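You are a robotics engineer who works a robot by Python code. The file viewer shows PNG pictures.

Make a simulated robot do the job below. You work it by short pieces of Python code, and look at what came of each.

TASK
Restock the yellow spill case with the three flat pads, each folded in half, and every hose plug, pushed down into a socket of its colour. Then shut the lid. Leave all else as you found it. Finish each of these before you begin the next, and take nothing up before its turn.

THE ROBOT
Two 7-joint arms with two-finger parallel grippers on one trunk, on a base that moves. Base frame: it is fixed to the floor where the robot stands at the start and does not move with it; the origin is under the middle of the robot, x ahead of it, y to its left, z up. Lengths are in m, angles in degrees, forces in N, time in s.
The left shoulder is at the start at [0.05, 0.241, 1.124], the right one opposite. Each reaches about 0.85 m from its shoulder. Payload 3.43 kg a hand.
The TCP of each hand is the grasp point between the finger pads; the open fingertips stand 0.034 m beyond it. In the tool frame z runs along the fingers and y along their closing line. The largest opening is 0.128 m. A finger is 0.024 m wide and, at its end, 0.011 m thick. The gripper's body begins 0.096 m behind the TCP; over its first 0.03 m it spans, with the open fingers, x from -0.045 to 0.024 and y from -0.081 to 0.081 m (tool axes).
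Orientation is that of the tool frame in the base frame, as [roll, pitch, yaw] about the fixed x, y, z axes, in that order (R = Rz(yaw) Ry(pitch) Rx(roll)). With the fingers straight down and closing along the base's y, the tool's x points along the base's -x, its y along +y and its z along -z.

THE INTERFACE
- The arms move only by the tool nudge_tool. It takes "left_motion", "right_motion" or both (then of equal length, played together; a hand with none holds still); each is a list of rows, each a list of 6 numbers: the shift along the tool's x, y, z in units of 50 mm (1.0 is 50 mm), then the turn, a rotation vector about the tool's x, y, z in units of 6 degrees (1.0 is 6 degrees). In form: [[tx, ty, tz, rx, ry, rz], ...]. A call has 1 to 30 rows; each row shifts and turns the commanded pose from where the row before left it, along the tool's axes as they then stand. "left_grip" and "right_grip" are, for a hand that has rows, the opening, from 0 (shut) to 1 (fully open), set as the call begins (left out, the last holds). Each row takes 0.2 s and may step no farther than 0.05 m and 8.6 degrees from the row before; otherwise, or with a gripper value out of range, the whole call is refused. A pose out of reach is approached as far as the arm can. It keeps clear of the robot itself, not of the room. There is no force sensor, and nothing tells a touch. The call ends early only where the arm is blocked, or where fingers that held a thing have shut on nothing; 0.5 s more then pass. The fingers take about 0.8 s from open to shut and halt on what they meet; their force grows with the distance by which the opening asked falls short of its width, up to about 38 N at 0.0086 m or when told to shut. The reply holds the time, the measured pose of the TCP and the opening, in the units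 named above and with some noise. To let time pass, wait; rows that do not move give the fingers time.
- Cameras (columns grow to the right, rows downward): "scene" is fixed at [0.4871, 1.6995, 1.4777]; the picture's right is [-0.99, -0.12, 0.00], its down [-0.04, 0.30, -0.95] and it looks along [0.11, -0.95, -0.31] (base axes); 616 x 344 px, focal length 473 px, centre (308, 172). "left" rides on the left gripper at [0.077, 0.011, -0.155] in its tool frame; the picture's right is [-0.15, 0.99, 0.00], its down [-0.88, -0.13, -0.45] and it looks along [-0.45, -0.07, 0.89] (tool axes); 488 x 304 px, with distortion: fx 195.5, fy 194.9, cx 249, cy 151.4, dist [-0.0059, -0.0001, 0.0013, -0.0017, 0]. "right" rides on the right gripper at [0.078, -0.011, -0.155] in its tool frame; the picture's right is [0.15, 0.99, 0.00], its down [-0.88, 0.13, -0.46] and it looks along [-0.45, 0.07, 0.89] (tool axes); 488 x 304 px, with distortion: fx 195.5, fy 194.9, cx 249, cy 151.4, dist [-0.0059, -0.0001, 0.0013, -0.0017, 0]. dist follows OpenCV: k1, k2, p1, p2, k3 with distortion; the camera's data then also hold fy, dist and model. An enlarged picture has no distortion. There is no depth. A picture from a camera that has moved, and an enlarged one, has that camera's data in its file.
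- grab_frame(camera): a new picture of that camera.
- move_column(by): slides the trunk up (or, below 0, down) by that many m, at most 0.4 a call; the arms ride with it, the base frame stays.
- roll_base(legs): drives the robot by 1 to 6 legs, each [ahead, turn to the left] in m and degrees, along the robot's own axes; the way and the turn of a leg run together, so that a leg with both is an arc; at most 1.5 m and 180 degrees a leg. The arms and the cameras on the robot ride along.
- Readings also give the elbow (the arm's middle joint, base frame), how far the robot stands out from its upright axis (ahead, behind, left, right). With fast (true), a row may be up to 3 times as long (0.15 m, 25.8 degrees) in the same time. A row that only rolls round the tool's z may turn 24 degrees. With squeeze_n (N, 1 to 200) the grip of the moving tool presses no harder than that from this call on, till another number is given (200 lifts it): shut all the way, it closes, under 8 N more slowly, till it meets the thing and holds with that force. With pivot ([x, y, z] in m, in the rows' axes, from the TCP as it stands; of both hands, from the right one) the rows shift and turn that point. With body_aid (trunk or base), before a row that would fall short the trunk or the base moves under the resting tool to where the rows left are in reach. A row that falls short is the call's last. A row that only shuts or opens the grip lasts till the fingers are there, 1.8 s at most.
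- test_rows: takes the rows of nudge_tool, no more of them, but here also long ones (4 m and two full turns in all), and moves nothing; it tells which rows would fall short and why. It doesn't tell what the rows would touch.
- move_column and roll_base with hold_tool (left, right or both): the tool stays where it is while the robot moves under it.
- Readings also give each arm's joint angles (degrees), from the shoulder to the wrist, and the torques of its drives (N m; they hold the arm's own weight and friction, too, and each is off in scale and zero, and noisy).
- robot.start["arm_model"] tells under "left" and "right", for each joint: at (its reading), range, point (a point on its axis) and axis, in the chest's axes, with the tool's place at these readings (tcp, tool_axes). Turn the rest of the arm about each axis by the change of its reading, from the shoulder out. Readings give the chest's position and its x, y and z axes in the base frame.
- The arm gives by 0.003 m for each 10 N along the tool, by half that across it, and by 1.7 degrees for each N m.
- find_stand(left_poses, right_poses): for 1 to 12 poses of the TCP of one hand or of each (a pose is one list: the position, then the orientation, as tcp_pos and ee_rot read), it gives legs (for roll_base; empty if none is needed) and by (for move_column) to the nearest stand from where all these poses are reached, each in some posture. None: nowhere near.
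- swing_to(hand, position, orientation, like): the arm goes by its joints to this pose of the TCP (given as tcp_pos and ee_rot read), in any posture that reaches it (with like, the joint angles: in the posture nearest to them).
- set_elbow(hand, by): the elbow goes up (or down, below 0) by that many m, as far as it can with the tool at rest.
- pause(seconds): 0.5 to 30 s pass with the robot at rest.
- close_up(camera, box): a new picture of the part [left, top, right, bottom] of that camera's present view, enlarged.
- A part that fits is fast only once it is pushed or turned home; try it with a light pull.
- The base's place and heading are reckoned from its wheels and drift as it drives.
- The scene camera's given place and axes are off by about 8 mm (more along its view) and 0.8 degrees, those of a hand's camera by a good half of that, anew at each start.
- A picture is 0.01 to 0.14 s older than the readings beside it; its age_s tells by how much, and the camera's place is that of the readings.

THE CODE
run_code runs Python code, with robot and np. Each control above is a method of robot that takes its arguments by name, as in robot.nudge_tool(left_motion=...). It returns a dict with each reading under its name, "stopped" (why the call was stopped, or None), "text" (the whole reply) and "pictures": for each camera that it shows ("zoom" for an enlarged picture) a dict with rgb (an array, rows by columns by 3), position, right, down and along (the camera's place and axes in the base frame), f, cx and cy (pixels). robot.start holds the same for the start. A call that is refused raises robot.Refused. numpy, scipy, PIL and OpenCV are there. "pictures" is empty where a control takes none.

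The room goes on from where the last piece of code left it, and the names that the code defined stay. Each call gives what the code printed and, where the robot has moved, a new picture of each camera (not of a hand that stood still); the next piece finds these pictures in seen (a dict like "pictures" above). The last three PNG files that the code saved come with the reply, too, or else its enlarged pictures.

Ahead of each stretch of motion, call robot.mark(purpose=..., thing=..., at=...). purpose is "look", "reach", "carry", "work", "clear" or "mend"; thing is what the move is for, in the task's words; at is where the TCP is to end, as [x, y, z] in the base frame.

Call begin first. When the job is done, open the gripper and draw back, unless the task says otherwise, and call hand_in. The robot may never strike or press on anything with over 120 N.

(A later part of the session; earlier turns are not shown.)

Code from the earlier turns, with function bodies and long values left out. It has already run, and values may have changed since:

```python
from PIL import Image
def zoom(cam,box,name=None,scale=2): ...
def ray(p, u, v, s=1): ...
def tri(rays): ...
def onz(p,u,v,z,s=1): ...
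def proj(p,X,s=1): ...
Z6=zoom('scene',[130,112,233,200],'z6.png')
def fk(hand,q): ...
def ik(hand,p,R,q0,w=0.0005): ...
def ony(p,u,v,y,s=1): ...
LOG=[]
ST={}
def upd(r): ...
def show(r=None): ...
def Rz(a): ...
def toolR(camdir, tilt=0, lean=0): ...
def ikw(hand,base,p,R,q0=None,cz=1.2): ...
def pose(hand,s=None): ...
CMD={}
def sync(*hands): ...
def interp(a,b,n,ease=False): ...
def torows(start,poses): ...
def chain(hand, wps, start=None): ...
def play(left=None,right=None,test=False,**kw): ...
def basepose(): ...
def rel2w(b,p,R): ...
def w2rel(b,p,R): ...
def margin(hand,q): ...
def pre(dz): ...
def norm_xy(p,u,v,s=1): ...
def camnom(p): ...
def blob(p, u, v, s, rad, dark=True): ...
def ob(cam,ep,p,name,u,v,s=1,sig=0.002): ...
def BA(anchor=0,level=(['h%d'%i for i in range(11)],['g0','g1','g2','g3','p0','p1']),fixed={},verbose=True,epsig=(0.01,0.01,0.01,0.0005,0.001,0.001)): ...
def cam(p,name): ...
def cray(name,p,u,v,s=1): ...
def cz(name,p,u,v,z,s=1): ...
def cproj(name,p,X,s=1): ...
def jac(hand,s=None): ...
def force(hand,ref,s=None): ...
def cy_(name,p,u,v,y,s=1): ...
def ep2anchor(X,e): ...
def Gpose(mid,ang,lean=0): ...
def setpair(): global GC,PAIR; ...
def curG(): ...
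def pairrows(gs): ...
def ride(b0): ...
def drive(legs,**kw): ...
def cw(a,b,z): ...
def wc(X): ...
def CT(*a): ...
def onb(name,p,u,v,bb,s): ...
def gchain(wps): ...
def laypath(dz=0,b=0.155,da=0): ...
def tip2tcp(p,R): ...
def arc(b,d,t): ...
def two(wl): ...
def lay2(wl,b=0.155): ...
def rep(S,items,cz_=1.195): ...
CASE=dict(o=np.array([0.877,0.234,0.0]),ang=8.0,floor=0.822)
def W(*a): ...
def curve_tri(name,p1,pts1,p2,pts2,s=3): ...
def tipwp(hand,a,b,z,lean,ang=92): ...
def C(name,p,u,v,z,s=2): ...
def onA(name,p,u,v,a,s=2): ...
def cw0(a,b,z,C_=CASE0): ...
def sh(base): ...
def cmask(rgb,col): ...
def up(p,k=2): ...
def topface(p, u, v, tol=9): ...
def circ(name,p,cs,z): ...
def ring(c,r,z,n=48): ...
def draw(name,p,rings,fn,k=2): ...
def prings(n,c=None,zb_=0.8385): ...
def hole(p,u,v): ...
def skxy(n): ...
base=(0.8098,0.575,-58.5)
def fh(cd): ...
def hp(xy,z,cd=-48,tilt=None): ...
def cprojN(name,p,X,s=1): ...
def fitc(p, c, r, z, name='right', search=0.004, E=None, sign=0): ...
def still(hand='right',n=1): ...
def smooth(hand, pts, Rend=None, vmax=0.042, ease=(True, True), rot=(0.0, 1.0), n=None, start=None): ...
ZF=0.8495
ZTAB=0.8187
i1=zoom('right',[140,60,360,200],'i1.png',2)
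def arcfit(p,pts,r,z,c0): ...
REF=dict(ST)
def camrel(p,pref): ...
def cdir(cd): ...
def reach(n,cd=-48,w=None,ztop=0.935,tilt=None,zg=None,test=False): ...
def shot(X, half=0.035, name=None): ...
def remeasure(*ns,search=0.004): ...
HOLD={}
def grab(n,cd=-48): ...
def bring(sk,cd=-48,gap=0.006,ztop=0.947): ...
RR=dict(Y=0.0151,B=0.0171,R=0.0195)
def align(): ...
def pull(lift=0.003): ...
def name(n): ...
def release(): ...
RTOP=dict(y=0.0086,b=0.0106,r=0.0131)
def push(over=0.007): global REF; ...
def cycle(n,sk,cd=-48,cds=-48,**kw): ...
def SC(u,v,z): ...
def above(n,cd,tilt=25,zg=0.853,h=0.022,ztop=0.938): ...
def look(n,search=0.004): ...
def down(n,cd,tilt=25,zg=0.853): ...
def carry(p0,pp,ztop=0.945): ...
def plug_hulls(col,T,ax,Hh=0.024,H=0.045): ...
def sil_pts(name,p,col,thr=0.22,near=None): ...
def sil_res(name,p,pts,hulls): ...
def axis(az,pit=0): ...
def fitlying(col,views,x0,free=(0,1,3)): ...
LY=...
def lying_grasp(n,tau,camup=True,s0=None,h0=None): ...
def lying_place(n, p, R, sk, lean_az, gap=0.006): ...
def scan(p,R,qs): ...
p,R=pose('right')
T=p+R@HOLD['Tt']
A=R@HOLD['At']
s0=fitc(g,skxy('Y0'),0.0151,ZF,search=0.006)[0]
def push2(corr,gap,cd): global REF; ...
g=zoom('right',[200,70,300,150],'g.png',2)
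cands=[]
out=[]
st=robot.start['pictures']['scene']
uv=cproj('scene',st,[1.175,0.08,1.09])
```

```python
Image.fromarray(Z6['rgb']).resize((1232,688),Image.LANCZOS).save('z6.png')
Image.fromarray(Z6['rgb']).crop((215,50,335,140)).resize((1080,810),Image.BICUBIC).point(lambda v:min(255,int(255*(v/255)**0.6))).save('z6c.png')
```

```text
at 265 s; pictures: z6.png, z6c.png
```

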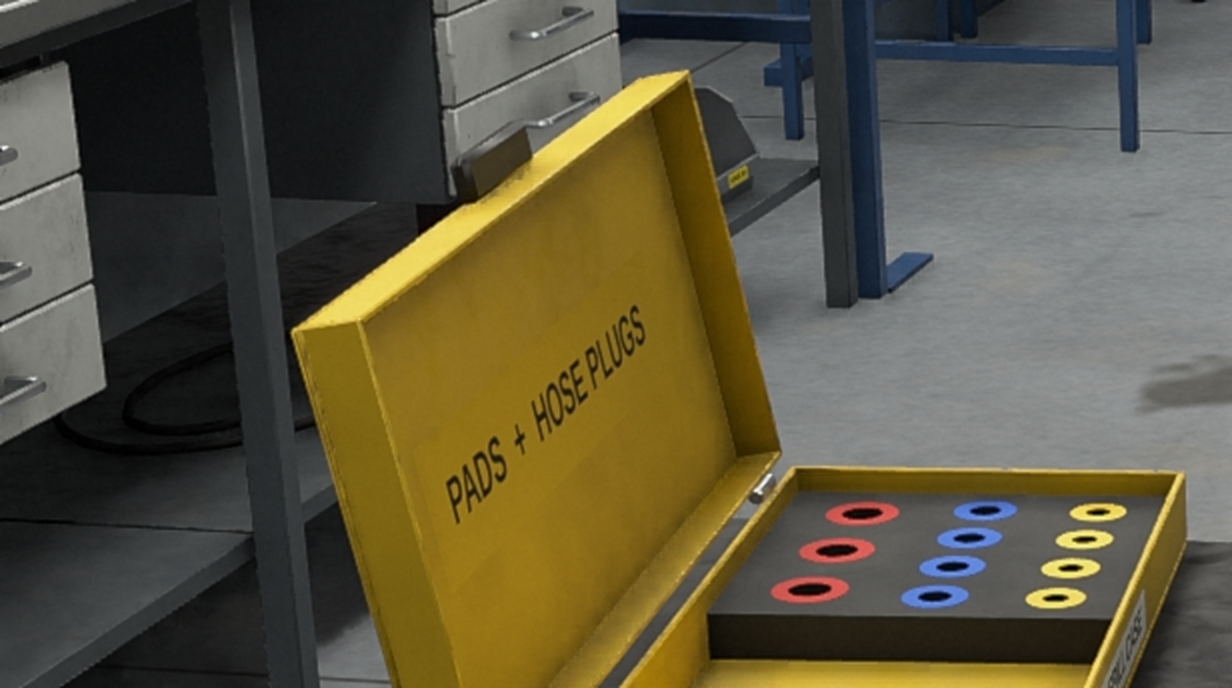

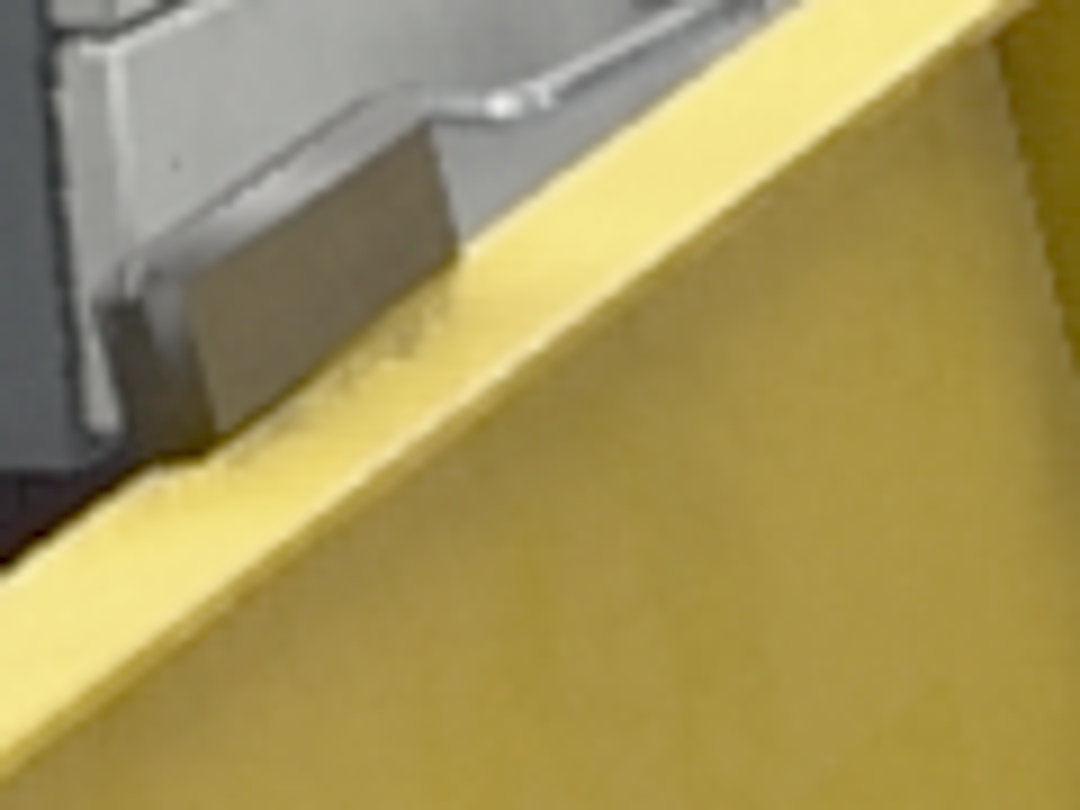

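```python
def b4path(tau):
    pg,Rg=lying_grasp('b4',tau,False); p0=CMD['right'][0]; d=pg-p0; d[2]=0; u=d/np.linalg.norm(d)
    pts=[p0+[0,0,0.026]-CMD['right'][1][:,2]*[1,1,0]*0.01,np.r_[(p0+u*0.06)[:2],0.94],np.r_[(pg-u*0.08)[:2],0.925],pg+[0,0,0.035]-Rg[:,2]*0.004,pg+[0,0,0.012],pg]
    return smooth('right',pts,Rg,rot=(0.08,0.88))
for tau in (28,32,35,40):
    Rr=b4path(tau); print(tau,len(Rr)); r=play(right=Rr,test=True)
for tau in (28,32):
    p,R=lying_grasp('b4',tau,False); print('b4 pick',tau); scan(p,R,[60,130,-110,135,-140,25,-130])
    for la in (130,150):
        pp_,Rp,top=lying_place('b4',p,R,'B0',la); print('b4 place',la); scan(pp_,Rp,[70,35,-86,105,-130,55,60])
```

```text
28 17
right hand would fall short: row 9, 10, 11 (row 9: joint 4 at its end (1 is at the shoulder); short by 0.021 m and 2.0 degrees; another posture of the arm reaches the last pose; with body_aid the robot looks for a place from which the rows are in reach)
32 17
right hand would fall short: row 9, 10, 11 (row 9: joint 4 at its end (1 is at the shoulder); short by 0.042 m and 5.0 degrees; another posture of the arm reaches the last pose; with body_aid the robot looks for a place from which the rows are in reach)
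35 17
right hand would fall short: row 8, 9, 10, 11 (row 8: joint 4 at its end (1 is at the shoulder); short by 0.011 m and 1.0 degrees; another posture of the arm reaches the last pose; with body_aid the robot looks for a place from which the rows are in reach)
40 17
right hand would fall short: row 8, 9, 10, 11, 12 (row 8: joint 4 at its end (1 is at the shoulder); short by 0.022 m and 2.0 degrees; another posture of the arm reaches the last pose; with body_aid the robot looks for a place from which the rows are in reach)
b4 pick 28
    margin 9 [  69.  136. -116.  135. -142.   31. -120.] [0.33 0.46 1.26]
    margin 9 [  66.  135. -116.  135. -145.   30. -116.] [0.33 0.45 1.27]
    margin 9 [  68.  136. -116.  135. -143.   30. -118.] [0.33 0.45 1.27]
b4 place 130
    none
b4 place 150
    margin 11 [  36.   44.  -52.  104. -153.   35.   31.] [0.53 0.17 1.01]
    margin 11 [  38.   45.  -54.  104. -153.   35.   33.] [0.53 0.17 1.02]
    margin 10 [  38.   45.  -55.  104. -154.   34.   34.] [0.53 0.17 1.02]
b4 pick 32
    margin 8 [  72.  139. -121.  136. -152.   29. -115.] [0.33 0.47 1.25]
    margin 8 [  70.  138. -121.  136. -155.   28. -112.] [0.33 0.47 1.26]
    margin 8 [  71.  138. -121.  136. -153.   29. -114.] [0.33 0.47 1.25]
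b4 place 130
    none
b4 place 150
    margin 16 [  39.   44.  -53.  104. -148.   40.   28.] [0.54 0.17 1.02]
    margin 16 [  42.   45.  -57.  104. -148.   39.   32.] [0.54 0.16 1.03]
    margin 16 [  42.   45.  -57.  104. -148.   39.   32.] [0.54 0.16 1.03]
at 265 s; pictures: scene
```

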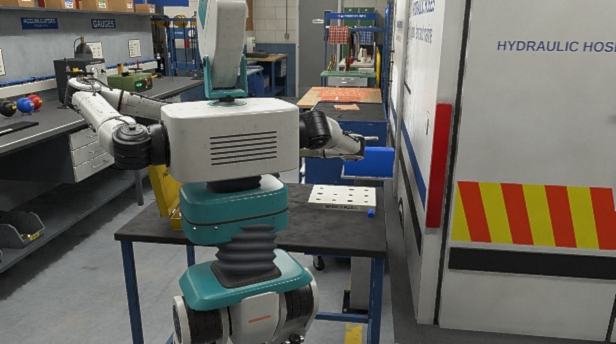

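```python
def b4path(tau,h=0.0):
    pg,Rg=lying_grasp('b4',tau,False); p0=CMD['right'][0]
    pts=[p0+[0,0,0.026]-CMD['right'][1][:,2]*[1,1,0]*0.01,[0.88,-0.012,0.94],[0.72,-0.012,0.94],[0.57,0.03,0.936],[0.475,0.11,0.92],pg+[0.004,0,0.035]-Rg[:,2]*0.004,pg+[0,0,0.012],pg]
    return smooth('right',pts,Rg,rot=(0.08,0.8),vmax=0.045)
for tau in (35,38,41,45):
    Rr=b4path(tau); print(tau,len(Rr)); r=play(right=Rr,test=True)
for tau in (38,41):
    p,R=lying_grasp('b4',tau,False); print('b4 pick',tau); scan(p,R,[75,140,-125,135,-155,25,-115])
    for la in (135,145):
        pp_,Rp,top=lying_place('b4',p,R,'B0',la); print('b4 place',la); scan(pp_,Rp,[70,35,-86,105,-130,55,60])
```

```text
35 17
every row is in reach
38 17
every row is in reach
41 17
every row is in reach
45 17
every row is in reach
b4 pick 38
    margin 2 [  81.  145. -129.  136. -162.   28. -116.] [0.34 0.51 1.22]
    margin 2 [  81.  145. -129.  136. -162.   28. -116.] [0.34 0.51 1.22]
    margin 2 [  81.  145. -129.  136. -162.   28. -116.] [0.34 0.51 1.22]
b4 place 135
    margin 7 [  78.   42. -101.  106. -157.   51.   79.] [0.59 0.1  1.14]
    margin 7 [  79.   42. -102.  106. -157.   51.   80.] [0.59 0.1  1.14]
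    margin 7 [  79.   42. -102.  106. -157.   51.   80.] [0.59 0.1  1.14]
b4 place 145
    margin 16 [  51.   44.  -65.  104. -148.   49.   41.] [0.56 0.14 1.05]
    margin 16 [  53.   45.  -68.  104. -148.   48.   43.] [0.55 0.14 1.06]
    margin 16 [  49.   44.  -63.  104. -148.   49.   40.] [0.56 0.14 1.05]
b4 pick 41
    margin 2 [ -63.  129.  -56.  136.  -45.  -80. -170.] [0.51 0.13 1.27]
b4 place 135
    margin 13 [  86.   40. -108.  105. -151.   50.   81.] [0.6  0.1  1.17]
    margin 13 [  86.   40. -109.  105. -151.   49.   81.] [0.6  0.1  1.17]
    margin 13 [  82.   41. -104.  105. -151.   51.   78.] [0.6  0.1  1.16]
b4 place 145
    margin 20 [  65.   46.  -81.  103. -144.   46.   49.] [0.56 0.12 1.1 ]
    margin 20 [  66.   46.  -83.  103. -144.   46.   50.] [0.56 0.12 1.1 ]
    margin 20 [  67.   46.  -83.  103. -144.   46.   50.] [0.56 0.12 1.1 ]
at 265 s; pictures: scene
```

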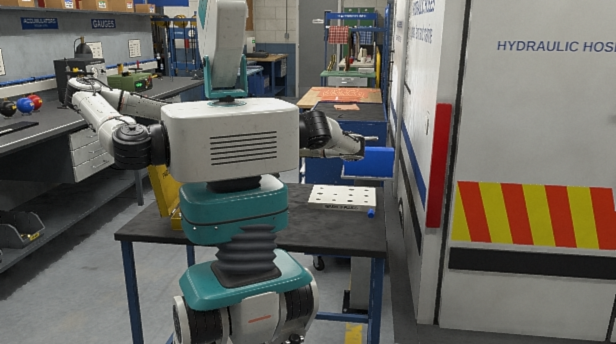

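```python
release()
LY['b4']['T']=np.array([0.4448,0.1433,ZTAB+0.012])
Rr=b4path(38); pg=Rr[-1][0]
r=play(right=Rr,test=True)
if 'every row is in reach' in r['text']:
    robot.mark(purpose='reach',thing='blue hose plug',at=pg.tolist())
    play(right=Rr,right_grip=0.039/0.128)
    g=zoom('right',[200,85,300,165],'g.png',2)
    x=fitlying('b',[('right',g)],np.r_[LY['b4']['T'],-91.2,0,0.0245,0.046],(0,1,3))
    draw('right',g,[h_[i*40:(i+1)*40] for h_ in plug_hulls('b',x[:3],axis(*x[3:5]),*x[5:7]) for i in range(len(h_)//40)],'o1.png')
```

```text
right at [ 0.9437 -0.0163  0.8838] err mm [-0.  -0.5 -0.1] deg [ 0.1  0.  -0.2] w 0.033 q [53.7, 52.2, -70.7, 106.7, -142.5, 49.9, -137.2]
["right joints allow a turn about the tool's z of: [360.0, -90.0]"]
every row is in reach
right at [0.4433 0.1529 0.8567] err mm [-0.2 -0.3  1.3] deg [0.  0.2 0.1] w 0.039 q [80.0, 144.4, -128.7, 137.0, -164.1, 28.4, -113.5]
["right joints allow a turn about the tool's z of: [290.0, -60.0]"]
[  0.4438   0.1415   0.8307 -90.3105   0.       0.0245   0.046 ] rms px 1.47
at 270 s; pictures: scene, right, g.png, o1.png
```

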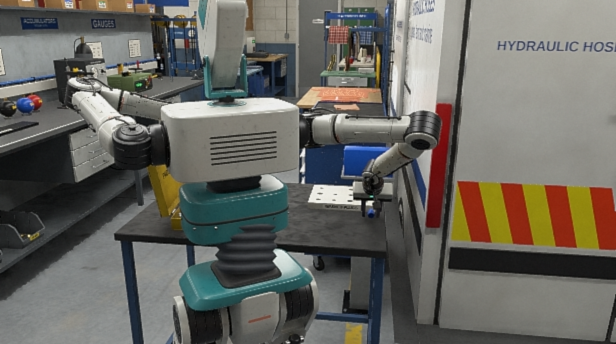

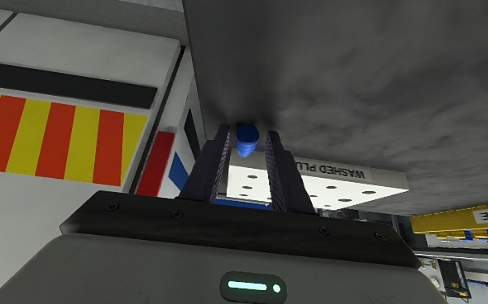

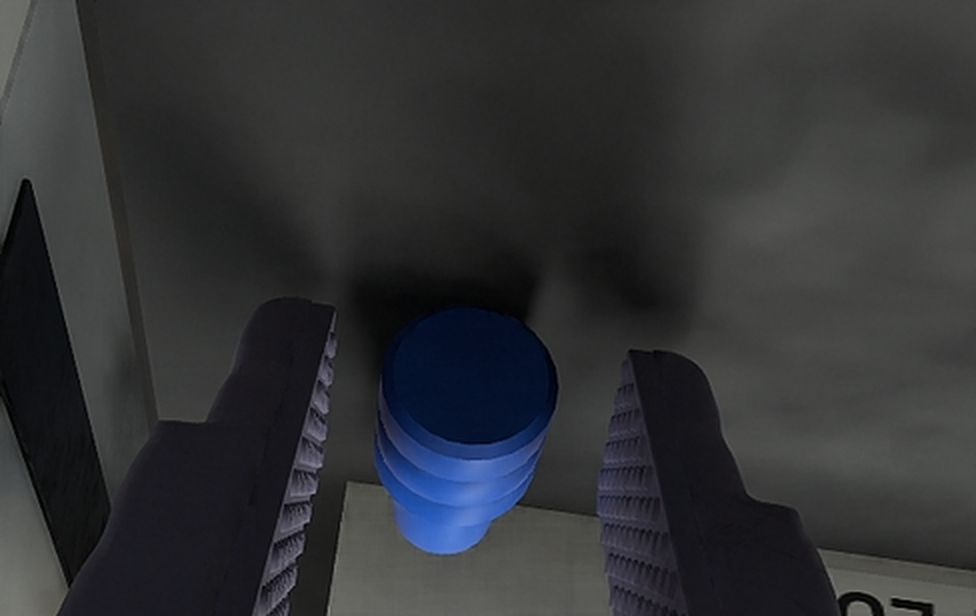

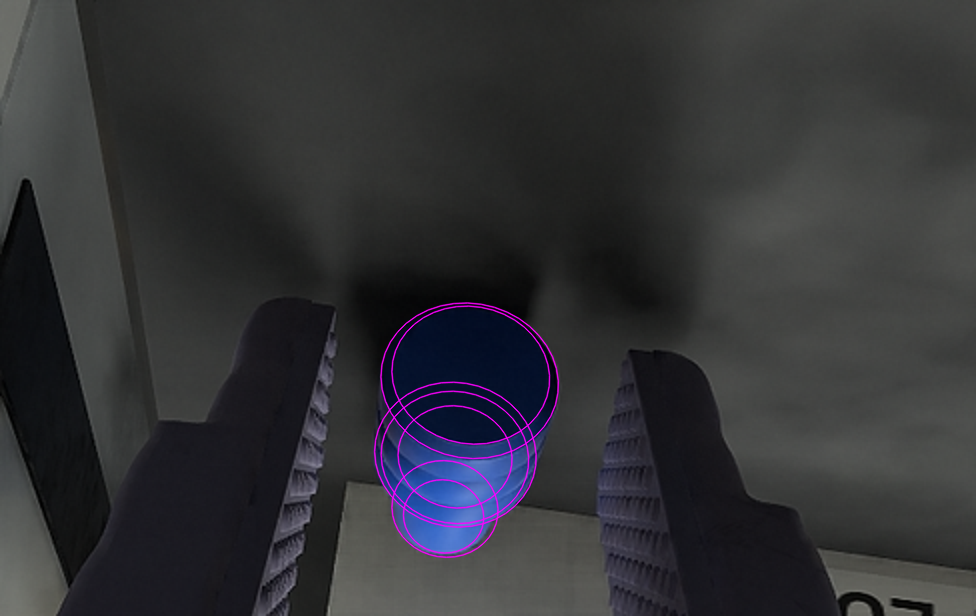

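```python
play(right=still(),right_grip=0.0)
GB=zoom('right',[200,85,300,165],'g.png',2)
x=fitlying('b',[('right',GB)],np.r_[0.4438,0.1415,ZTAB+0.012,-91.2,0,0.0245,0.046],(0,1,3))
draw('right',GB,[h_[i*40:(i+1)*40] for h_ in plug_hulls('b',x[:3],axis(*x[3:5]),*x[5:7]) for i in range(len(h_)//40)],'o1.png')
# top face by its edge, in the plane square to the axis
A=axis(x[3]); E=(x[:3],np.cross([0,0,1.],A),np.array([0,0,1.])); print(fitc(GB,(0,0),0.0106,0,E=E,search=0.002))
LY['b4']['T']=x[:3].copy(); LY['b4']['az']=-91.2
pm,Rm=pose('right')[0],CMD['right'][1]
def b4carry(la):
    pp,Rp,top=lying_place('b4',pm,Rm,'B0',la,gap=0.007); pp=pp-[0.0004,-0.0008,0]; p0=CMD['right'][0]
    pts=[p0+[0.002,-0.002,0.035],[0.475,0.11,0.935],[0.57,0.035,0.953],[0.72,-0.005,0.958],[0.92,-0.01,0.958],pp+[-0.006,0,0.022],pp]
    return smooth('right',pts,Rp,rot=(0.04,0.95),vmax=0.045),top
for la in (135,145):
    Rr,top=b4carry(la); print(la,len(Rr)); play(right=Rr,test=True)
Tt=Rm.T@(x[:3]-pm); At=Rm.T@axis(-91.2)
print(np.array([np.r_[a+b@(Tt+0.045*At),a+b@[0.078,-0.011,-0.155],a+b@[0,0.081,-0.096],a+b@[0,-0.081,-0.096]] for a,b in Rr]).round(3))
```

```text
right at [0.4432 0.1529 0.8565] err mm [-0.3 -0.3  1.1] deg [0.  0.2 0.1] w 0.0224 q [79.9, 144.4, -128.6, 137.0, -164.1, 28.4, -113.4]
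["right joints allow a turn about the tool's z of: [290.0, -60.0]"]
[  0.4447   0.1405   0.8307 -91.3618   0.       0.0245   0.046 ] rms px 1.58
(array([0.0003, 0.0002, 0.0109]), 26)
135 22
every row is in reach
145 21
every row is in reach
[[ 0.444  0.096  0.842  0.436  0.31   0.942  0.526  0.21   0.944  0.364
   0.214  0.944]
 [ 0.446  0.094  0.867  0.441  0.307  0.97   0.528  0.204  0.973  0.366
   0.213  0.968]
 [ 0.456  0.075  0.892  0.461  0.283  1.005  0.537  0.173  1.01   0.378
   0.197  0.991]
 [ 0.475  0.051  0.904  0.487  0.252  1.029  0.552  0.135  1.035  0.399
   0.175  1.002]
 [ 0.499  0.028  0.909  0.518  0.221  1.044  0.57   0.098  1.051  0.425
   0.155  1.006]
 [ 0.526  0.008  0.911  0.549  0.192  1.057  0.589  0.064  1.062  0.455
   0.136  1.007]
 [ 0.557 -0.009  0.911  0.582  0.166  1.068  0.61   0.034  1.07   0.489
   0.122  1.006]
 [ 0.591 -0.02   0.91   0.617  0.144  1.078  0.632  0.011  1.075  0.527
   0.112  1.005]
 [ 0.626 -0.029  0.908  0.651  0.124  1.087  0.653 -0.01   1.079  0.566
   0.105  1.005]
 [ 0.663 -0.035  0.907  0.684  0.107  1.095  0.675 -0.026  1.08   0.606
   0.099  1.004]
 [ 0.701 -0.038  0.905  0.716  0.093  1.102  0.696 -0.038  1.079  0.647
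   0.097  1.003]
 [ 0.74  -0.037  0.903  0.748  0.083  1.107  0.718 -0.044  1.075  0.69
   0.098  1.003]
 [ 0.779 -0.035  0.901  0.778  0.074  1.112  0.74  -0.048  1.07   0.732
   0.099  1.003]
 [ 0.819 -0.033  0.9    0.807  0.066  1.115  0.763 -0.05   1.063  0.775
   0.1    1.004]
 [ 0.86  -0.032  0.899  0.836  0.058  1.117  0.786 -0.05   1.056  0.818
   0.101  1.006]
 [ 0.9   -0.03   0.899  0.863  0.052  1.118  0.81  -0.048  1.046  0.861
   0.101  1.008]
 [ 0.941 -0.028  0.899  0.891  0.047  1.118  0.835 -0.044  1.036  0.903
   0.101  1.011]
 [ 0.981 -0.027  0.894  0.917  0.044  1.11   0.862 -0.038  1.019  0.945
   0.101  1.008]
 [ 1.013 -0.026  0.883  0.938  0.042  1.097  0.884 -0.033  0.999  0.977
   0.1    0.999]
 [ 1.022 -0.026  0.865  0.948  0.042  1.08   0.894 -0.033  0.982  0.987
   0.1    0.982]
 [ 1.024 -0.026  0.856  0.949  0.042  1.071  0.895 -0.033  0.973  0.988
   0.1    0.973]]
at 271 s; pictures: scene, right, g.png, o1.png
```

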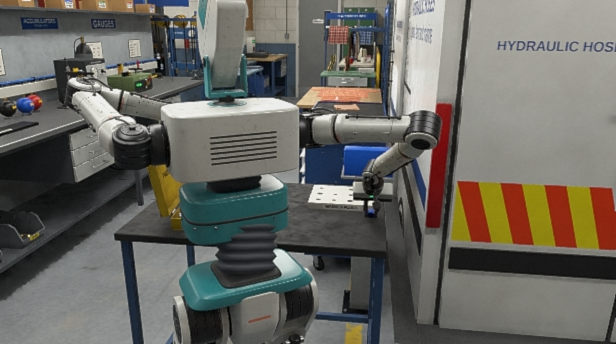

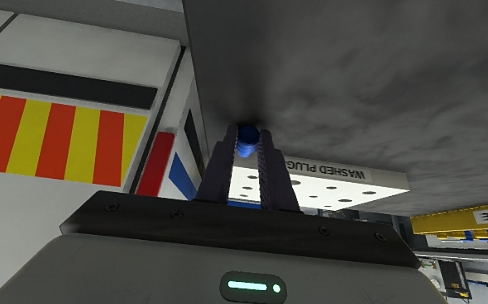

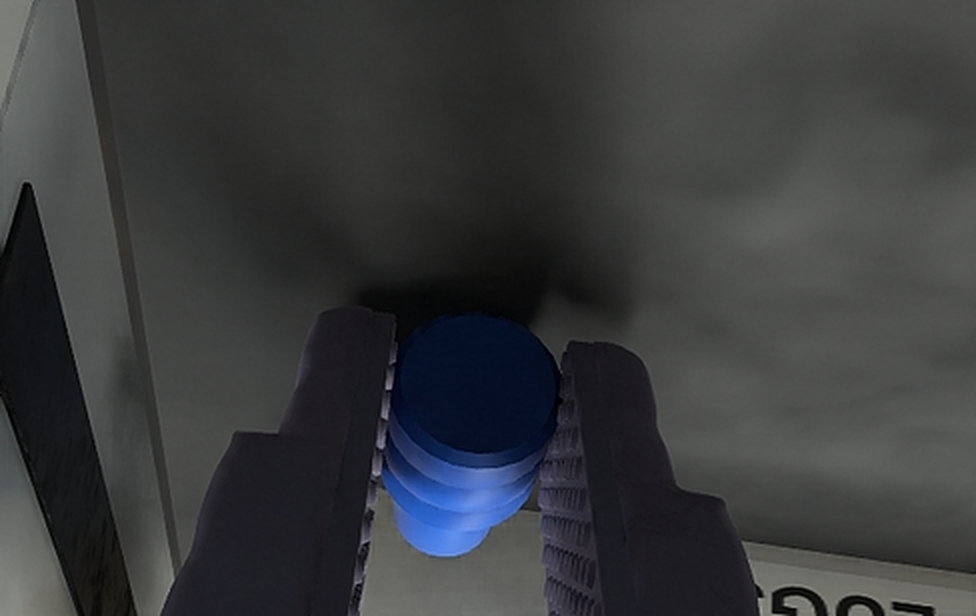

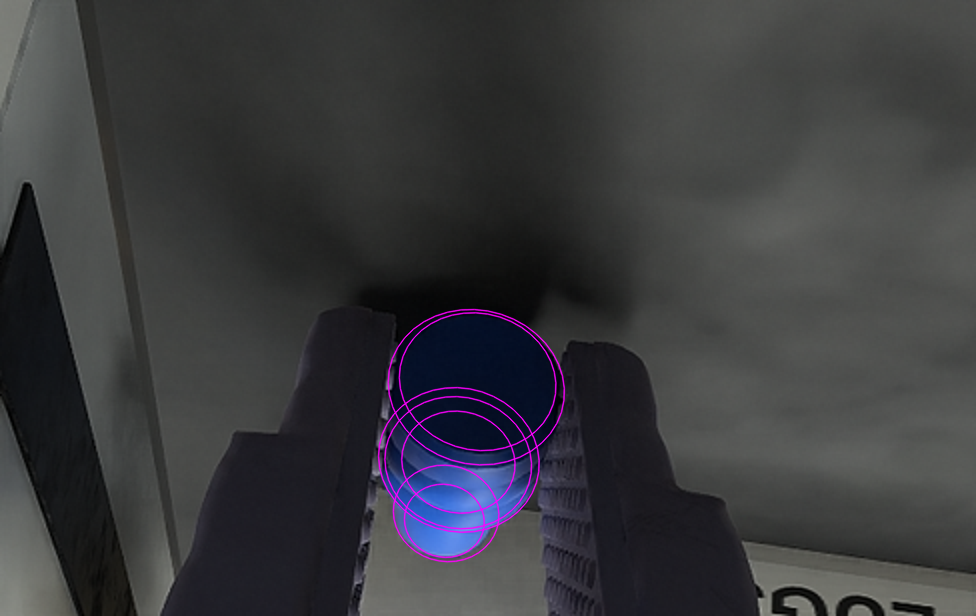

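```python
Rr,top=b4carry(145)
HOLD.update(n='b4',sk='B0',gap=0.007,top=top,cd=-35,Tt=Tt,At=At)
robot.mark(purpose='carry',thing='blue hose plug',at=Rr[-1][0].tolist())
play(right=Rr)
g=zoom('right',[200,85,300,165],'g.png',2)
O1,M1=cam(GB,'right'); O2,M2=cam(g,'right'); T2=O2+M2@M1.T@(x[:3]-O1); A2=M2@M1.T@axis(x[3]); print(T2.round(4),A2.round(4),'tip',(T2+0.0455*A2).round(4),skxy('B0').round(4))
draw('right',g,[h_[i*40:(i+1)*40] for h_ in plug_hulls('b',T2,A2,0.0245,0.046) for i in range(len(h_)//40)]+[ring(skxy('B0'),0.0171,ZF)],'o1.png')
g2=zoom('right',[150,30,350,170],'g2.png',2)
```

```text
right at [ 1.0032 -0.0114  0.9143] err mm [-0.4 -1.6  0.6] deg [-0.1 -0.2  0.3] w 0.0224 q [53.1, 45.2, -67.2, 104.3, -147.6, 47.9, 42.2]
["right joints allow a turn about the tool's z of: [190.0, -270.0]"]
[ 1.0248 -0.0274  0.9025] [ 0.0054  0.0045 -1.    ] tip [ 1.025  -0.0272  0.857 ] [ 1.0241 -0.0267]
at 275 s; pictures: scene, right, g.png, o1.png, g2.png
```

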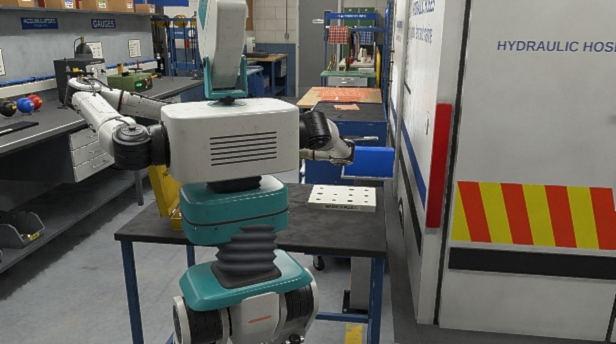

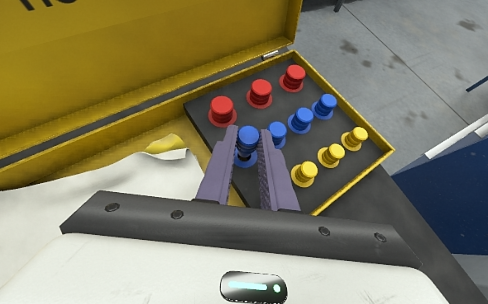

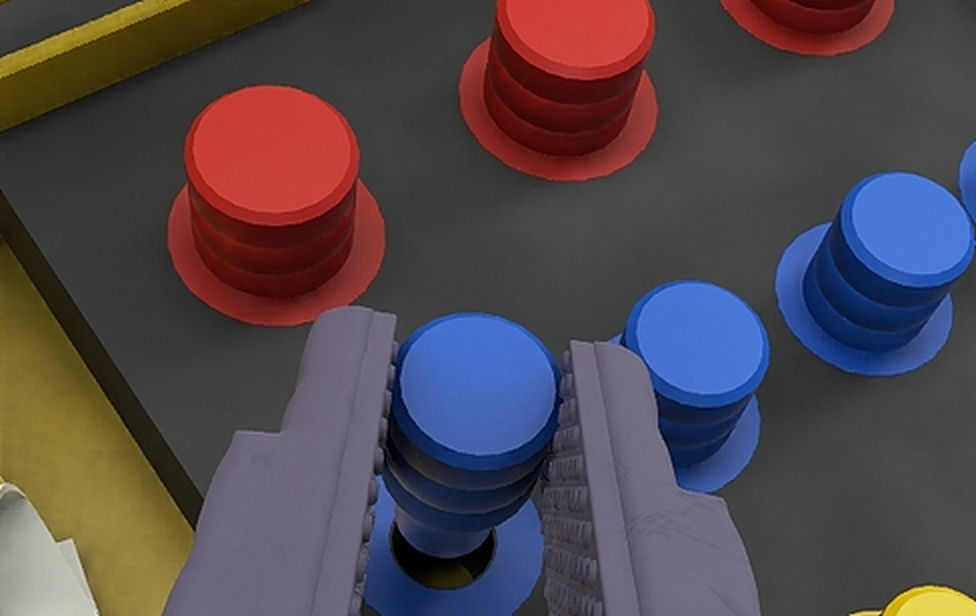

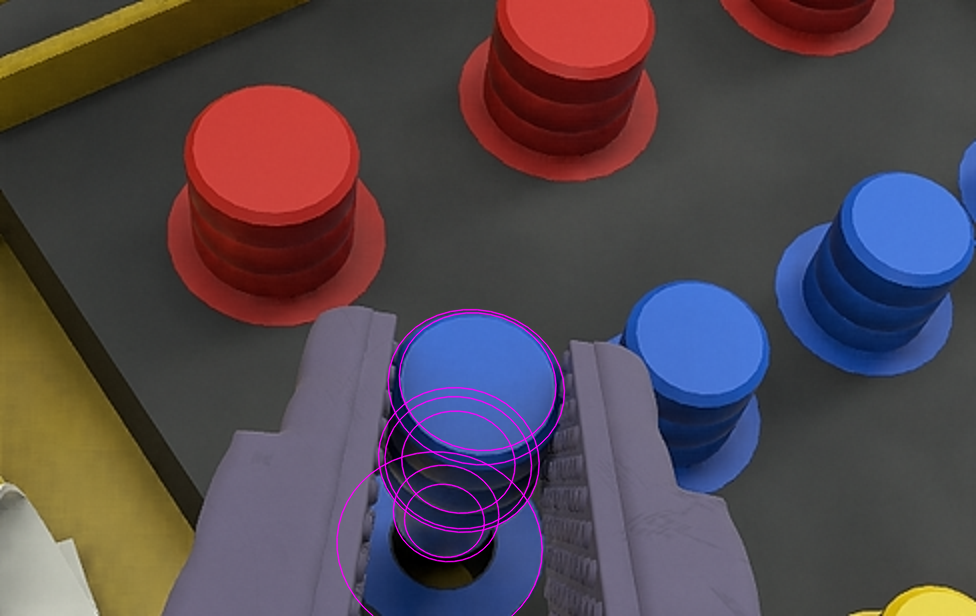

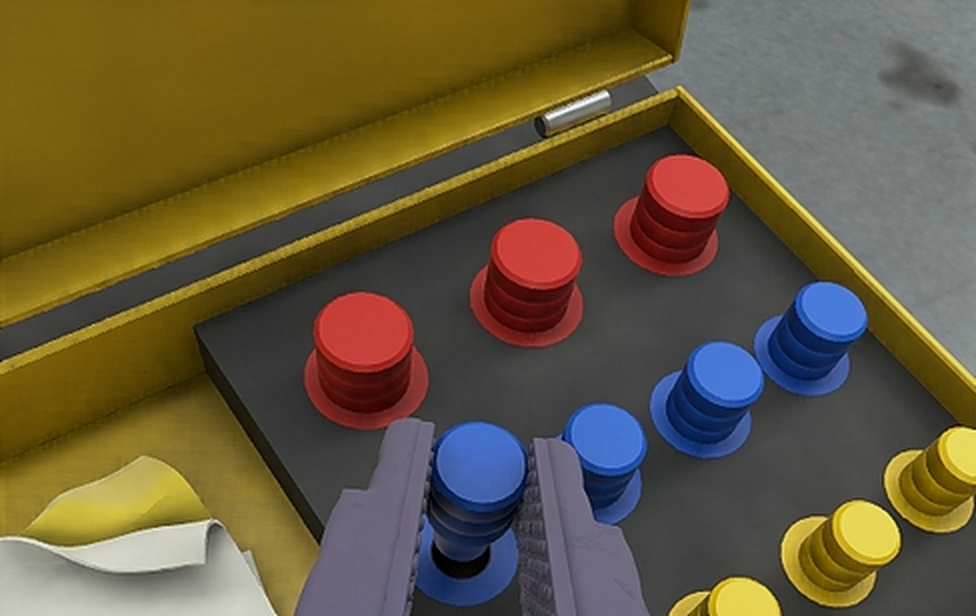

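```python
S={n:fitc(g,skxy(n),RR[n[0]],ZF) for n in ('R0','R1','B2')}; S['B0']=fitc(g,skxy('B0'),0.0088,ZF)
print({n:(((s[0][:2]-skxy(n))*1000).round(1).tolist(),round(s[0][2]*1000,2),s[1]) for n,s in S.items()})
sock=S['B0'][0][:2]; corr=sock-((T2+0.0455*A2)[:2]+0.0003*fh(-35)); print(corr*1000)
if np.abs(corr).max()<0.003:
    h=push2(corr,0.0077,-35)
    g=zoom('right',[150,30,350,170],'g2.png',2)
```

```text
{'R0': ([0.3, -0.8], np.float64(19.48), 44), 'R1': ([0.4, -0.8], np.float64(19.48), 47), 'B2': ([0.6, -0.6], np.float64(16.94), 50), 'B0': ([0.2, -0.6], np.float64(8.68), 37)}
[-0.9948  0.1179]
right at [ 1.0027 -0.011   0.8993] err mm [ 0.1 -1.3  0.3] deg [-0.1 -0.2 -0.2] w 0.0224 q [51.1, 44.6, -67.1, 103.3, -150.0, 46.9, 43.2]
["right joints allow a turn about the tool's z of: [190.0, -270.0]"]
[ 0.7 -1.  -0.7]
right at [ 1.0031 -0.0111  0.885 ] err mm [ 0.5 -1.4  1.2] deg [-0.2 -0.2 -0.2] w 0.0223 q [49.4, 43.9, -67.1, 101.8, -151.9, 45.3, 43.4]
["right joints allow a turn about the tool's z of: [190.0, -260.0]"]
force [ 4.5 -3.7 -1.2] above expected seat mm 0.2
at 278 s; pictures: scene, right, g2.png
```

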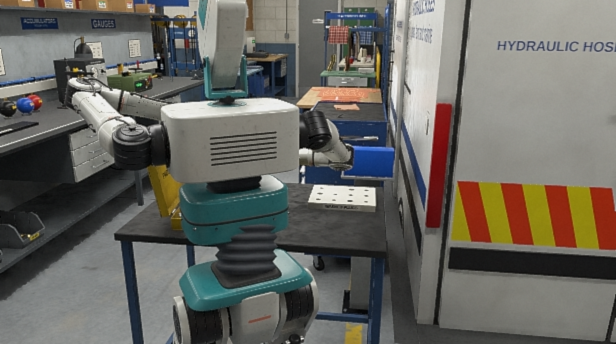

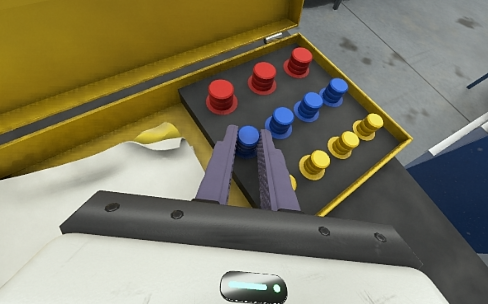

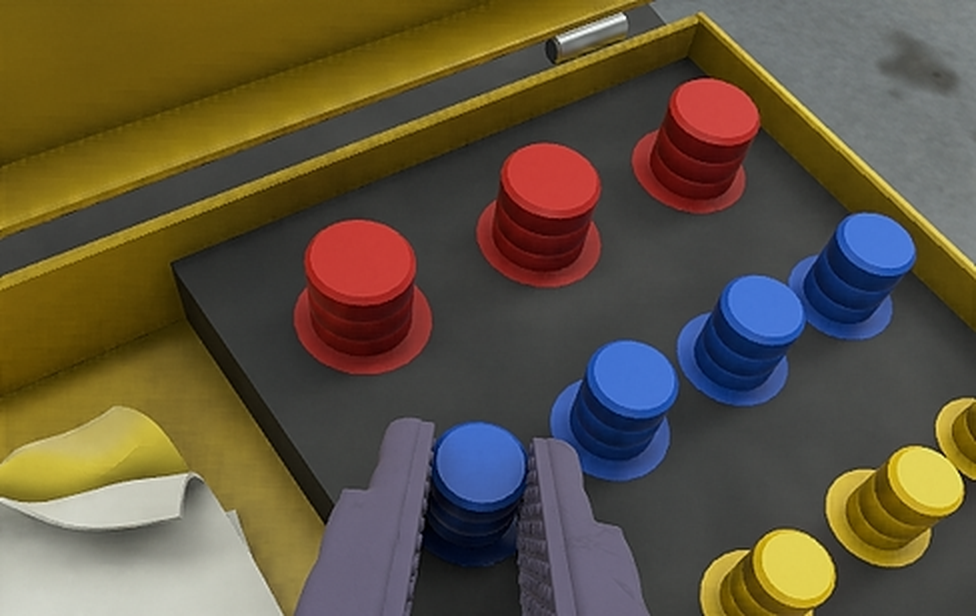

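```python
release()
g=zoom('right',[190,30,420,190],'g2.png',2)
rings=[]
for n in ['R0','R1','R2','B0','B1','B2','B3','Y1','Y2','Y3']:
    gz=shot(np.r_[skxy(n),0.862],0.022); col=n[0].lower()
    o,k0=fitc(gz,skxy(n),RR[n[0]],ZF,search=0.002); a,k=fitc(gz,skxy(n),RTOP[col],0.8735,search=0.003)
    O=cam(gz,'right')[0]; d=o[:2]-O[:2]; slope=np.linalg.norm(d)/(O[2]-0.8735); off=(a-o)[:2]@d/np.linalg.norm(d)
    print(n,'top z %.4f'%(0.8735+off/slope),k0,k,'side %.1f'%(np.cross(d/np.linalg.norm(d),(a-o)[:2])*1000))
hz=zoom('right',[240,0,330,60],'hz.png',2)
```

```text
right at [ 1.0031 -0.0102  0.8838] err mm [ 0.5 -0.5  0. ] deg [-0.1 -0.2 -0.2] w 0.0373 q [49.3, 43.8, -67.1, 101.9, -152.0, 45.4, 43.5]
["right joints allow a turn about the tool's z of: [190.0, -260.0]"]
R0 top z 0.8738 47 55 side 0.6
R1 top z 0.8734 48 60 side 0.4
R2 top z 0.8735 48 60 side -0.8
B0 top z 0.8732 50 57 side 0.4
B1 top z 0.8742 41 58 side 0.0
B2 top z 0.8730 50 65 side -0.2
B3 top z 0.8734 41 61 side 0.5
Y1 top z 0.8740 54 49 side 0.5
Y2 top z 0.8730 53 54 side -0.5
Y3 top z 0.8730 49 61 side 0.5
at 279 s; pictures: scene, right, g2.png, hz.png
```

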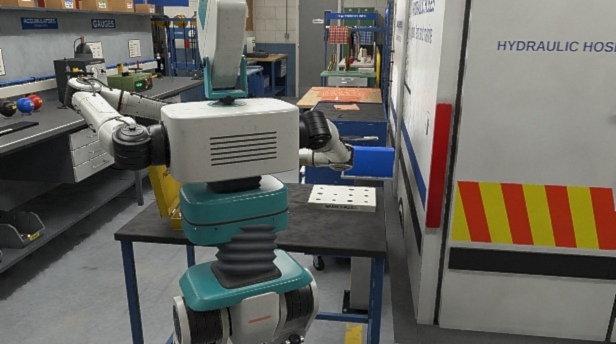

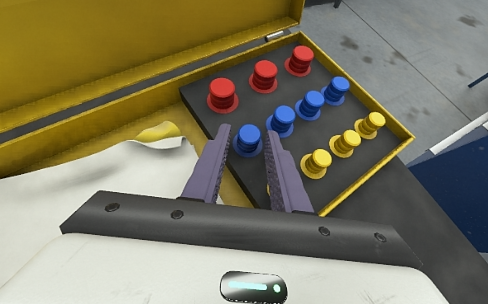

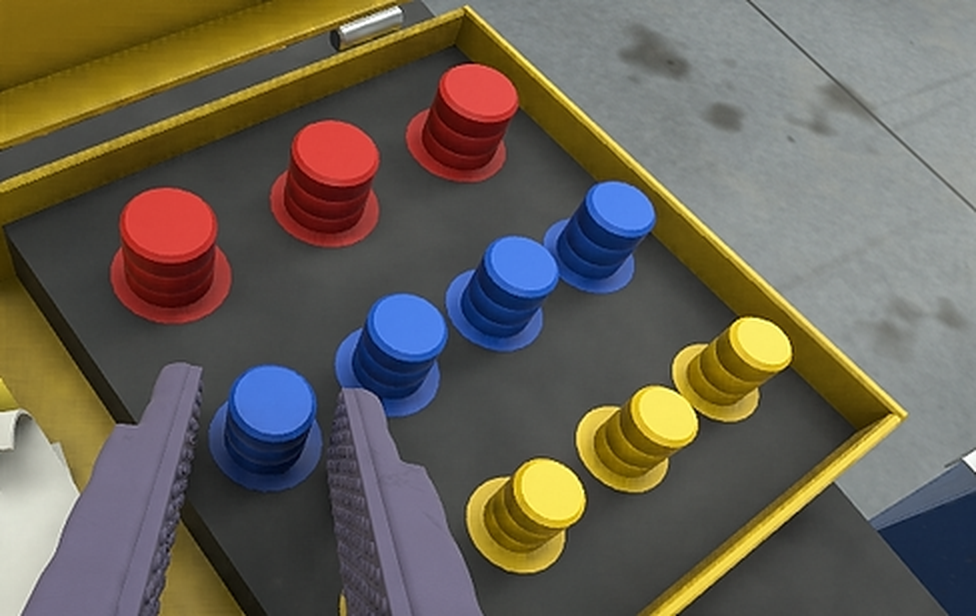

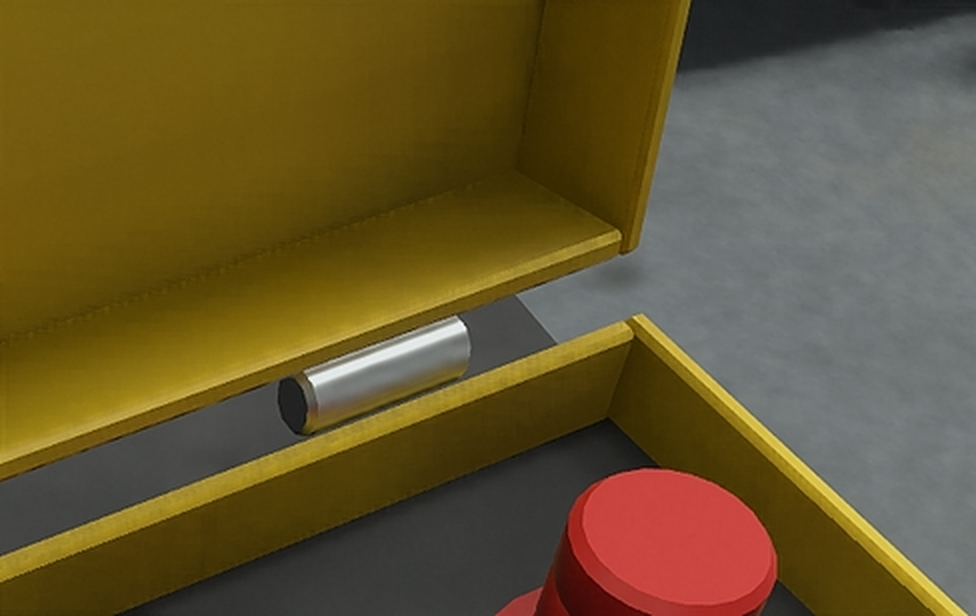

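```python
print('hinge',W(('right',hz,293,404,2),('right',i1,79,154,2)))
print('far back corner',C('right',hz,640,316,0.861),'lid rim corner',W(('right',hz,633,250,2),('right',i1,229,4,2)))
HG=np.array([0.2245,0.862]); ah=np.r_[fh(CASE['ang']),0]; bh=np.r_[fh(CASE['ang']-90),0]; zh=np.array([0,0,1.])
def lidpt(th,r,n,b):
    t=np.radians(th); return cw(HG[0]-r*np.cos(t)+n*np.sin(t),b,HG[1]+r*np.sin(t)+n*np.cos(t))
def lidR(phi,lean):
    f=np.radians(phi); l=np.radians(lean); inward=np.cos(f)*ah-np.sin(f)*zh
    z=np.cos(l)*inward+np.sin(l)*bh; x=np.cos(l)*bh-np.sin(l)*inward; return np.c_[x,np.cross(z,x),z]
def lidpose(th,phi,lean,r,n=0.0315,b=0.25):
    R=lidR(phi,lean); return tip2tcp(lidpt(th,r,n,b),R),R
q=np.array([85,5,-85,40,-110,80,60.])
for th,phi,lean,r_ in ((98.7,85,36,0.27),(98.7,87,35,0.236),(86,84,33,0.234),(70,70,30,0.234),(50,50,27,0.233),(30,32,24,0.233),(15,22,22,0.233),(0,16,20,0.233)):
    p,R=lidpose(th,phi,lean,r_); q,e,pts=ikw('right',base,p,R,q,cz=1.194); print(th,p.round(3),q.round(0),'e %.3f'%e,pts[3].round(2),pts[5].round(2))
pa,Ra=lidpose(98.7,85,36,0.268,n=0.030); p0=CMD['right'][0]
Rr=smooth('right',[p0+[-0.006,0.004,0.03],[1.015,0.035,1.02],[1.085,0.085,1.135],[1.145,0.10,1.162],pa],Ra,rot=(0.06,0.9))
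pl,Rl=CMD['left']; L=smooth('left',[pl+[0.008,0.042,0.002],pl+[0.075,0.082,0.005]],n=6); L=L+[L[-1]]*(len(Rr)-len(L))
print(len(Rr),np.array([np.r_[wc(a+b@[0,0.031,0.034]),wc(a+b@[0,-0.031,0.034]),wc(a+b@[0,0.081,-0.096]),wc(a+b@[0,-0.081,-0.096])] for a,b in Rr]).round(3))
play(L,Rr,test=True)
```

```text
hinge (array([0.2241, 0.4555, 0.8663]), [0.0011, 0.0011])
far back corner [0.224 0.523 0.861] lid rim corner (array([0.2205, 0.5111, 0.8767]), [0.0006, 0.0006])
98.7 [1.2   0.103 1.152] [ 107.  -20.  -84.   41. -116.   95.   85.] e 0.000 [0.88 0.24 1.28] [1.17 0.24 1.34]
98.7 [1.196 0.102 1.118] [ 103.  -19.  -86.   44. -116.   95.   86.] e 0.000 [0.88 0.23 1.26] [1.17 0.24 1.31]
86 [1.143 0.097 1.126] [ 103.   -4.  -83.   67. -114.   99.   95.] e 0.000 [0.82 0.17 1.26] [1.11 0.22 1.32]
70 [1.071 0.089 1.12 ] [  97.   19.  -77.   98. -116.   94.  107.] e 0.000 [0.71 0.11 1.23] [0.99 0.2  1.31]
50 [0.987 0.08  1.084] [  83.   48.  -71.  125. -123.   73.  114.] e 0.000 [0.56 0.1  1.17] [0.84 0.17 1.24]
30 [0.92  0.072 1.022] [  64.   74.  -75.  133. -138.   34.  118.] e 0.000 [0.43 0.17 1.15] [0.73 0.15 1.14]
15 [0.886 0.068 0.965] [  25.   78.  -52.  127. -162.    9.  130.] e 0.000 [0.4  0.21 1.13] [0.68 0.14 1.05]
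0 [0.869 0.065 0.902] [   3.   71.  -38.  115. -162.   -7.  121.] e 0.000 [0.4  0.24 1.08] [0.65 0.13 0.96]
13 [[ 0.084  0.364  0.876  0.124  0.317  0.876 -0.026  0.336  0.956  0.078
   0.212  0.956]
 [ 0.081  0.359  0.902  0.123  0.313  0.903 -0.028  0.328  0.983  0.081
   0.208  0.984]
 [ 0.082  0.346  0.937  0.128  0.304  0.939 -0.023  0.308  1.019  0.097
   0.199  1.024]
 [ 0.087  0.33   0.971  0.137  0.293  0.974 -0.014  0.284  1.055  0.116
   0.188  1.063]
 [ 0.094  0.314  1.004  0.147  0.282  1.008 -0.002  0.262  1.091  0.137
   0.178  1.101]
 [ 0.106  0.299  1.037  0.162  0.273  1.041  0.015  0.241  1.125  0.161
   0.171  1.137]
 [ 0.122  0.285  1.067  0.18   0.264  1.073  0.037  0.222  1.158  0.189
   0.166  1.172]
 [ 0.143  0.271  1.095  0.202  0.256  1.101  0.065  0.203  1.189  0.221
   0.163  1.203]
 [ 0.17   0.259  1.117  0.231  0.25   1.123  0.099  0.187  1.213  0.258
   0.163  1.228]
 [ 0.203  0.251  1.131  0.265  0.247  1.137  0.139  0.176  1.23   0.301
   0.167  1.245]
 [ 0.234  0.248  1.13   0.296  0.248  1.135  0.176  0.172  1.23   0.337
   0.172  1.244]
 [ 0.255  0.249  1.124  0.317  0.249  1.129  0.196  0.173  1.224  0.357
   0.173  1.238]
 [ 0.264  0.25   1.12   0.326  0.25   1.125  0.205  0.174  1.22   0.366
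   0.174  1.234]]
right hand would fall short: row 13 (row 13: the arm would meet the robot's body; short by 0.01 m and 0.0 degrees; no clear posture reaches the last pose from here; it does with the base 0.1 m ahead and 0.0 to the left; it does with the tool turned by [0.0, -12.0, 9.0] degrees about the base axes; with body_aid the robot looks for a place from which the rows are in reach)
at 279 s; pictures: scene
```

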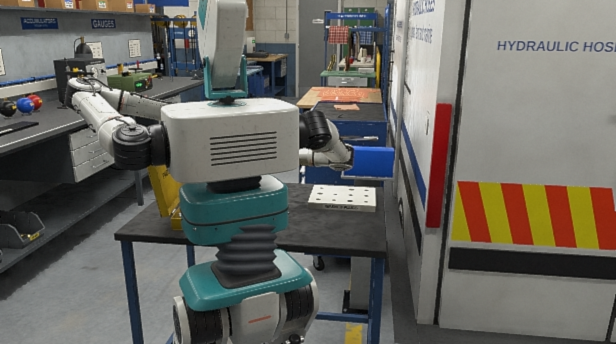

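```python
HG=np.array([0.2235,0.8645])
for hd in (-50,-45):
    b_=(0.8098,0.575,hd); q=np.array([95,5,-85,60,-110,90,80.]); print(hd)
    for th,phi,lean,r_ in ((98.7,90,28,0.268),(98.7,92,28,0.235),(86,86,25,0.234),(70,70,20,0.234),(50,50,12,0.233),(30,32,5,0.233),(15,22,0,0.233),(0,16,0,0.233),(0,18,0,0.29)):
        p,R=lidpose(th,phi,lean,r_); q,e,pts=ikw('right',b_,p,R,q,cz=1.194); print('  ',th,p.round(3),q.round(0),'e %.3f'%e,pts[3].round(2),pts[5].round(2))
hp_=zoom('left',[60,0,280,137],'hip.png',2); sp=zoom('scene',[150,170,400,344],'sp.png',2)
```

```text
-50
   98.7 [1.201 0.099 1.155] [ 107.  -11.  -84.   40. -109.  102.   82.] e 0.000 [0.9  0.21 1.29] [1.19 0.21 1.36]
   98.7 [1.198 0.099 1.122] [ 104.  -10.  -86.   44. -110.  102.   84.] e 0.000 [0.9  0.2  1.27] [1.19 0.21 1.33]
   86 [1.143 0.093 1.131] [ 103.    8.  -81.   70. -107.  103.   94.] e 0.000 [0.83 0.14 1.27] [1.12 0.19 1.34]
   70 [1.069 0.083 1.125] [  97.   33.  -73.  100. -105.   95.  103.] e 0.000 [0.71 0.08 1.23] [0.99 0.16 1.33]
   50 [0.984 0.071 1.089] [ 83.  65. -67. 121. -98.  66.  97.] e 0.000 [0.54 0.09 1.18] [0.83 0.11 1.27]
   30 [0.917 0.061 1.026] [ 70.  89. -78. 123. -67.  29.  54.] e 0.000 [0.44 0.16 1.19] [0.72 0.06 1.15]
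   15 [0.884 0.055 0.968] [ 61.  90. -88. 112. -11.  28. -12.] e 0.000 [0.43 0.17 1.19] [0.67 0.04 1.06]
   0 [0.867 0.053 0.905] [ 49.  85. -90. 102.  15.  37. -45.] e 0.000 [0.45 0.16 1.16] [0.64 0.03 0.97]
   0 [0.811 0.048 0.907] [ 47.  91. -91. 101.  13.  43. -44.] e 0.000 [0.43 0.18 1.19] [0.59 0.03 0.98]
-45
   98.7 [1.201 0.099 1.155] [ 107.   -1.  -84.   52. -109.  105.   87.] e 0.000 [0.9  0.18 1.29] [1.19 0.21 1.36]
   98.7 [1.198 0.099 1.122] [ 104.   -0.  -86.   54. -110.  104.   89.] e 0.000 [0.9  0.17 1.27] [1.19 0.21 1.33]
   86 [1.143 0.093 1.131] [ 103.   15.  -81.   77. -106.  105.   98.] e 0.000 [0.84 0.12 1.27] [1.12 0.19 1.34]
   70 [1.069 0.083 1.125] [  97.   40.  -73.  105. -104.   96.  106.] e 0.000 [0.72 0.06 1.23] [0.99 0.16 1.33]
   50 [0.984 0.071 1.089] [ 86.  74. -71. 126. -97.  64.  98.] e 0.000 [0.54 0.09 1.19] [0.83 0.11 1.27]
   30 [0.917 0.061 1.026] [ 83.  98. -93. 126. -65.  28.  51.] e 0.000 [0.44 0.17 1.2 ] [0.72 0.06 1.15]
   15 [0.884 0.055 0.968] [ 104.  101. -129.  115.  -21.   30.   -5.] e 0.000 [0.43 0.18 1.17] [0.67 0.04 1.06]
   0 [0.867 0.053 0.905] [ 100.   92. -145.  105.   20.   38.  -51.] e 0.000 [0.46 0.15 1.18] [0.64 0.03 0.97]
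   0 [0.811 0.048 0.907] [  93.  102. -135.  103.    5.   44.  -40.] e 0.000 [0.42 0.19 1.18] [0.59 0.03 0.98]
at 279 s; pictures: hip.png, sp.png
```

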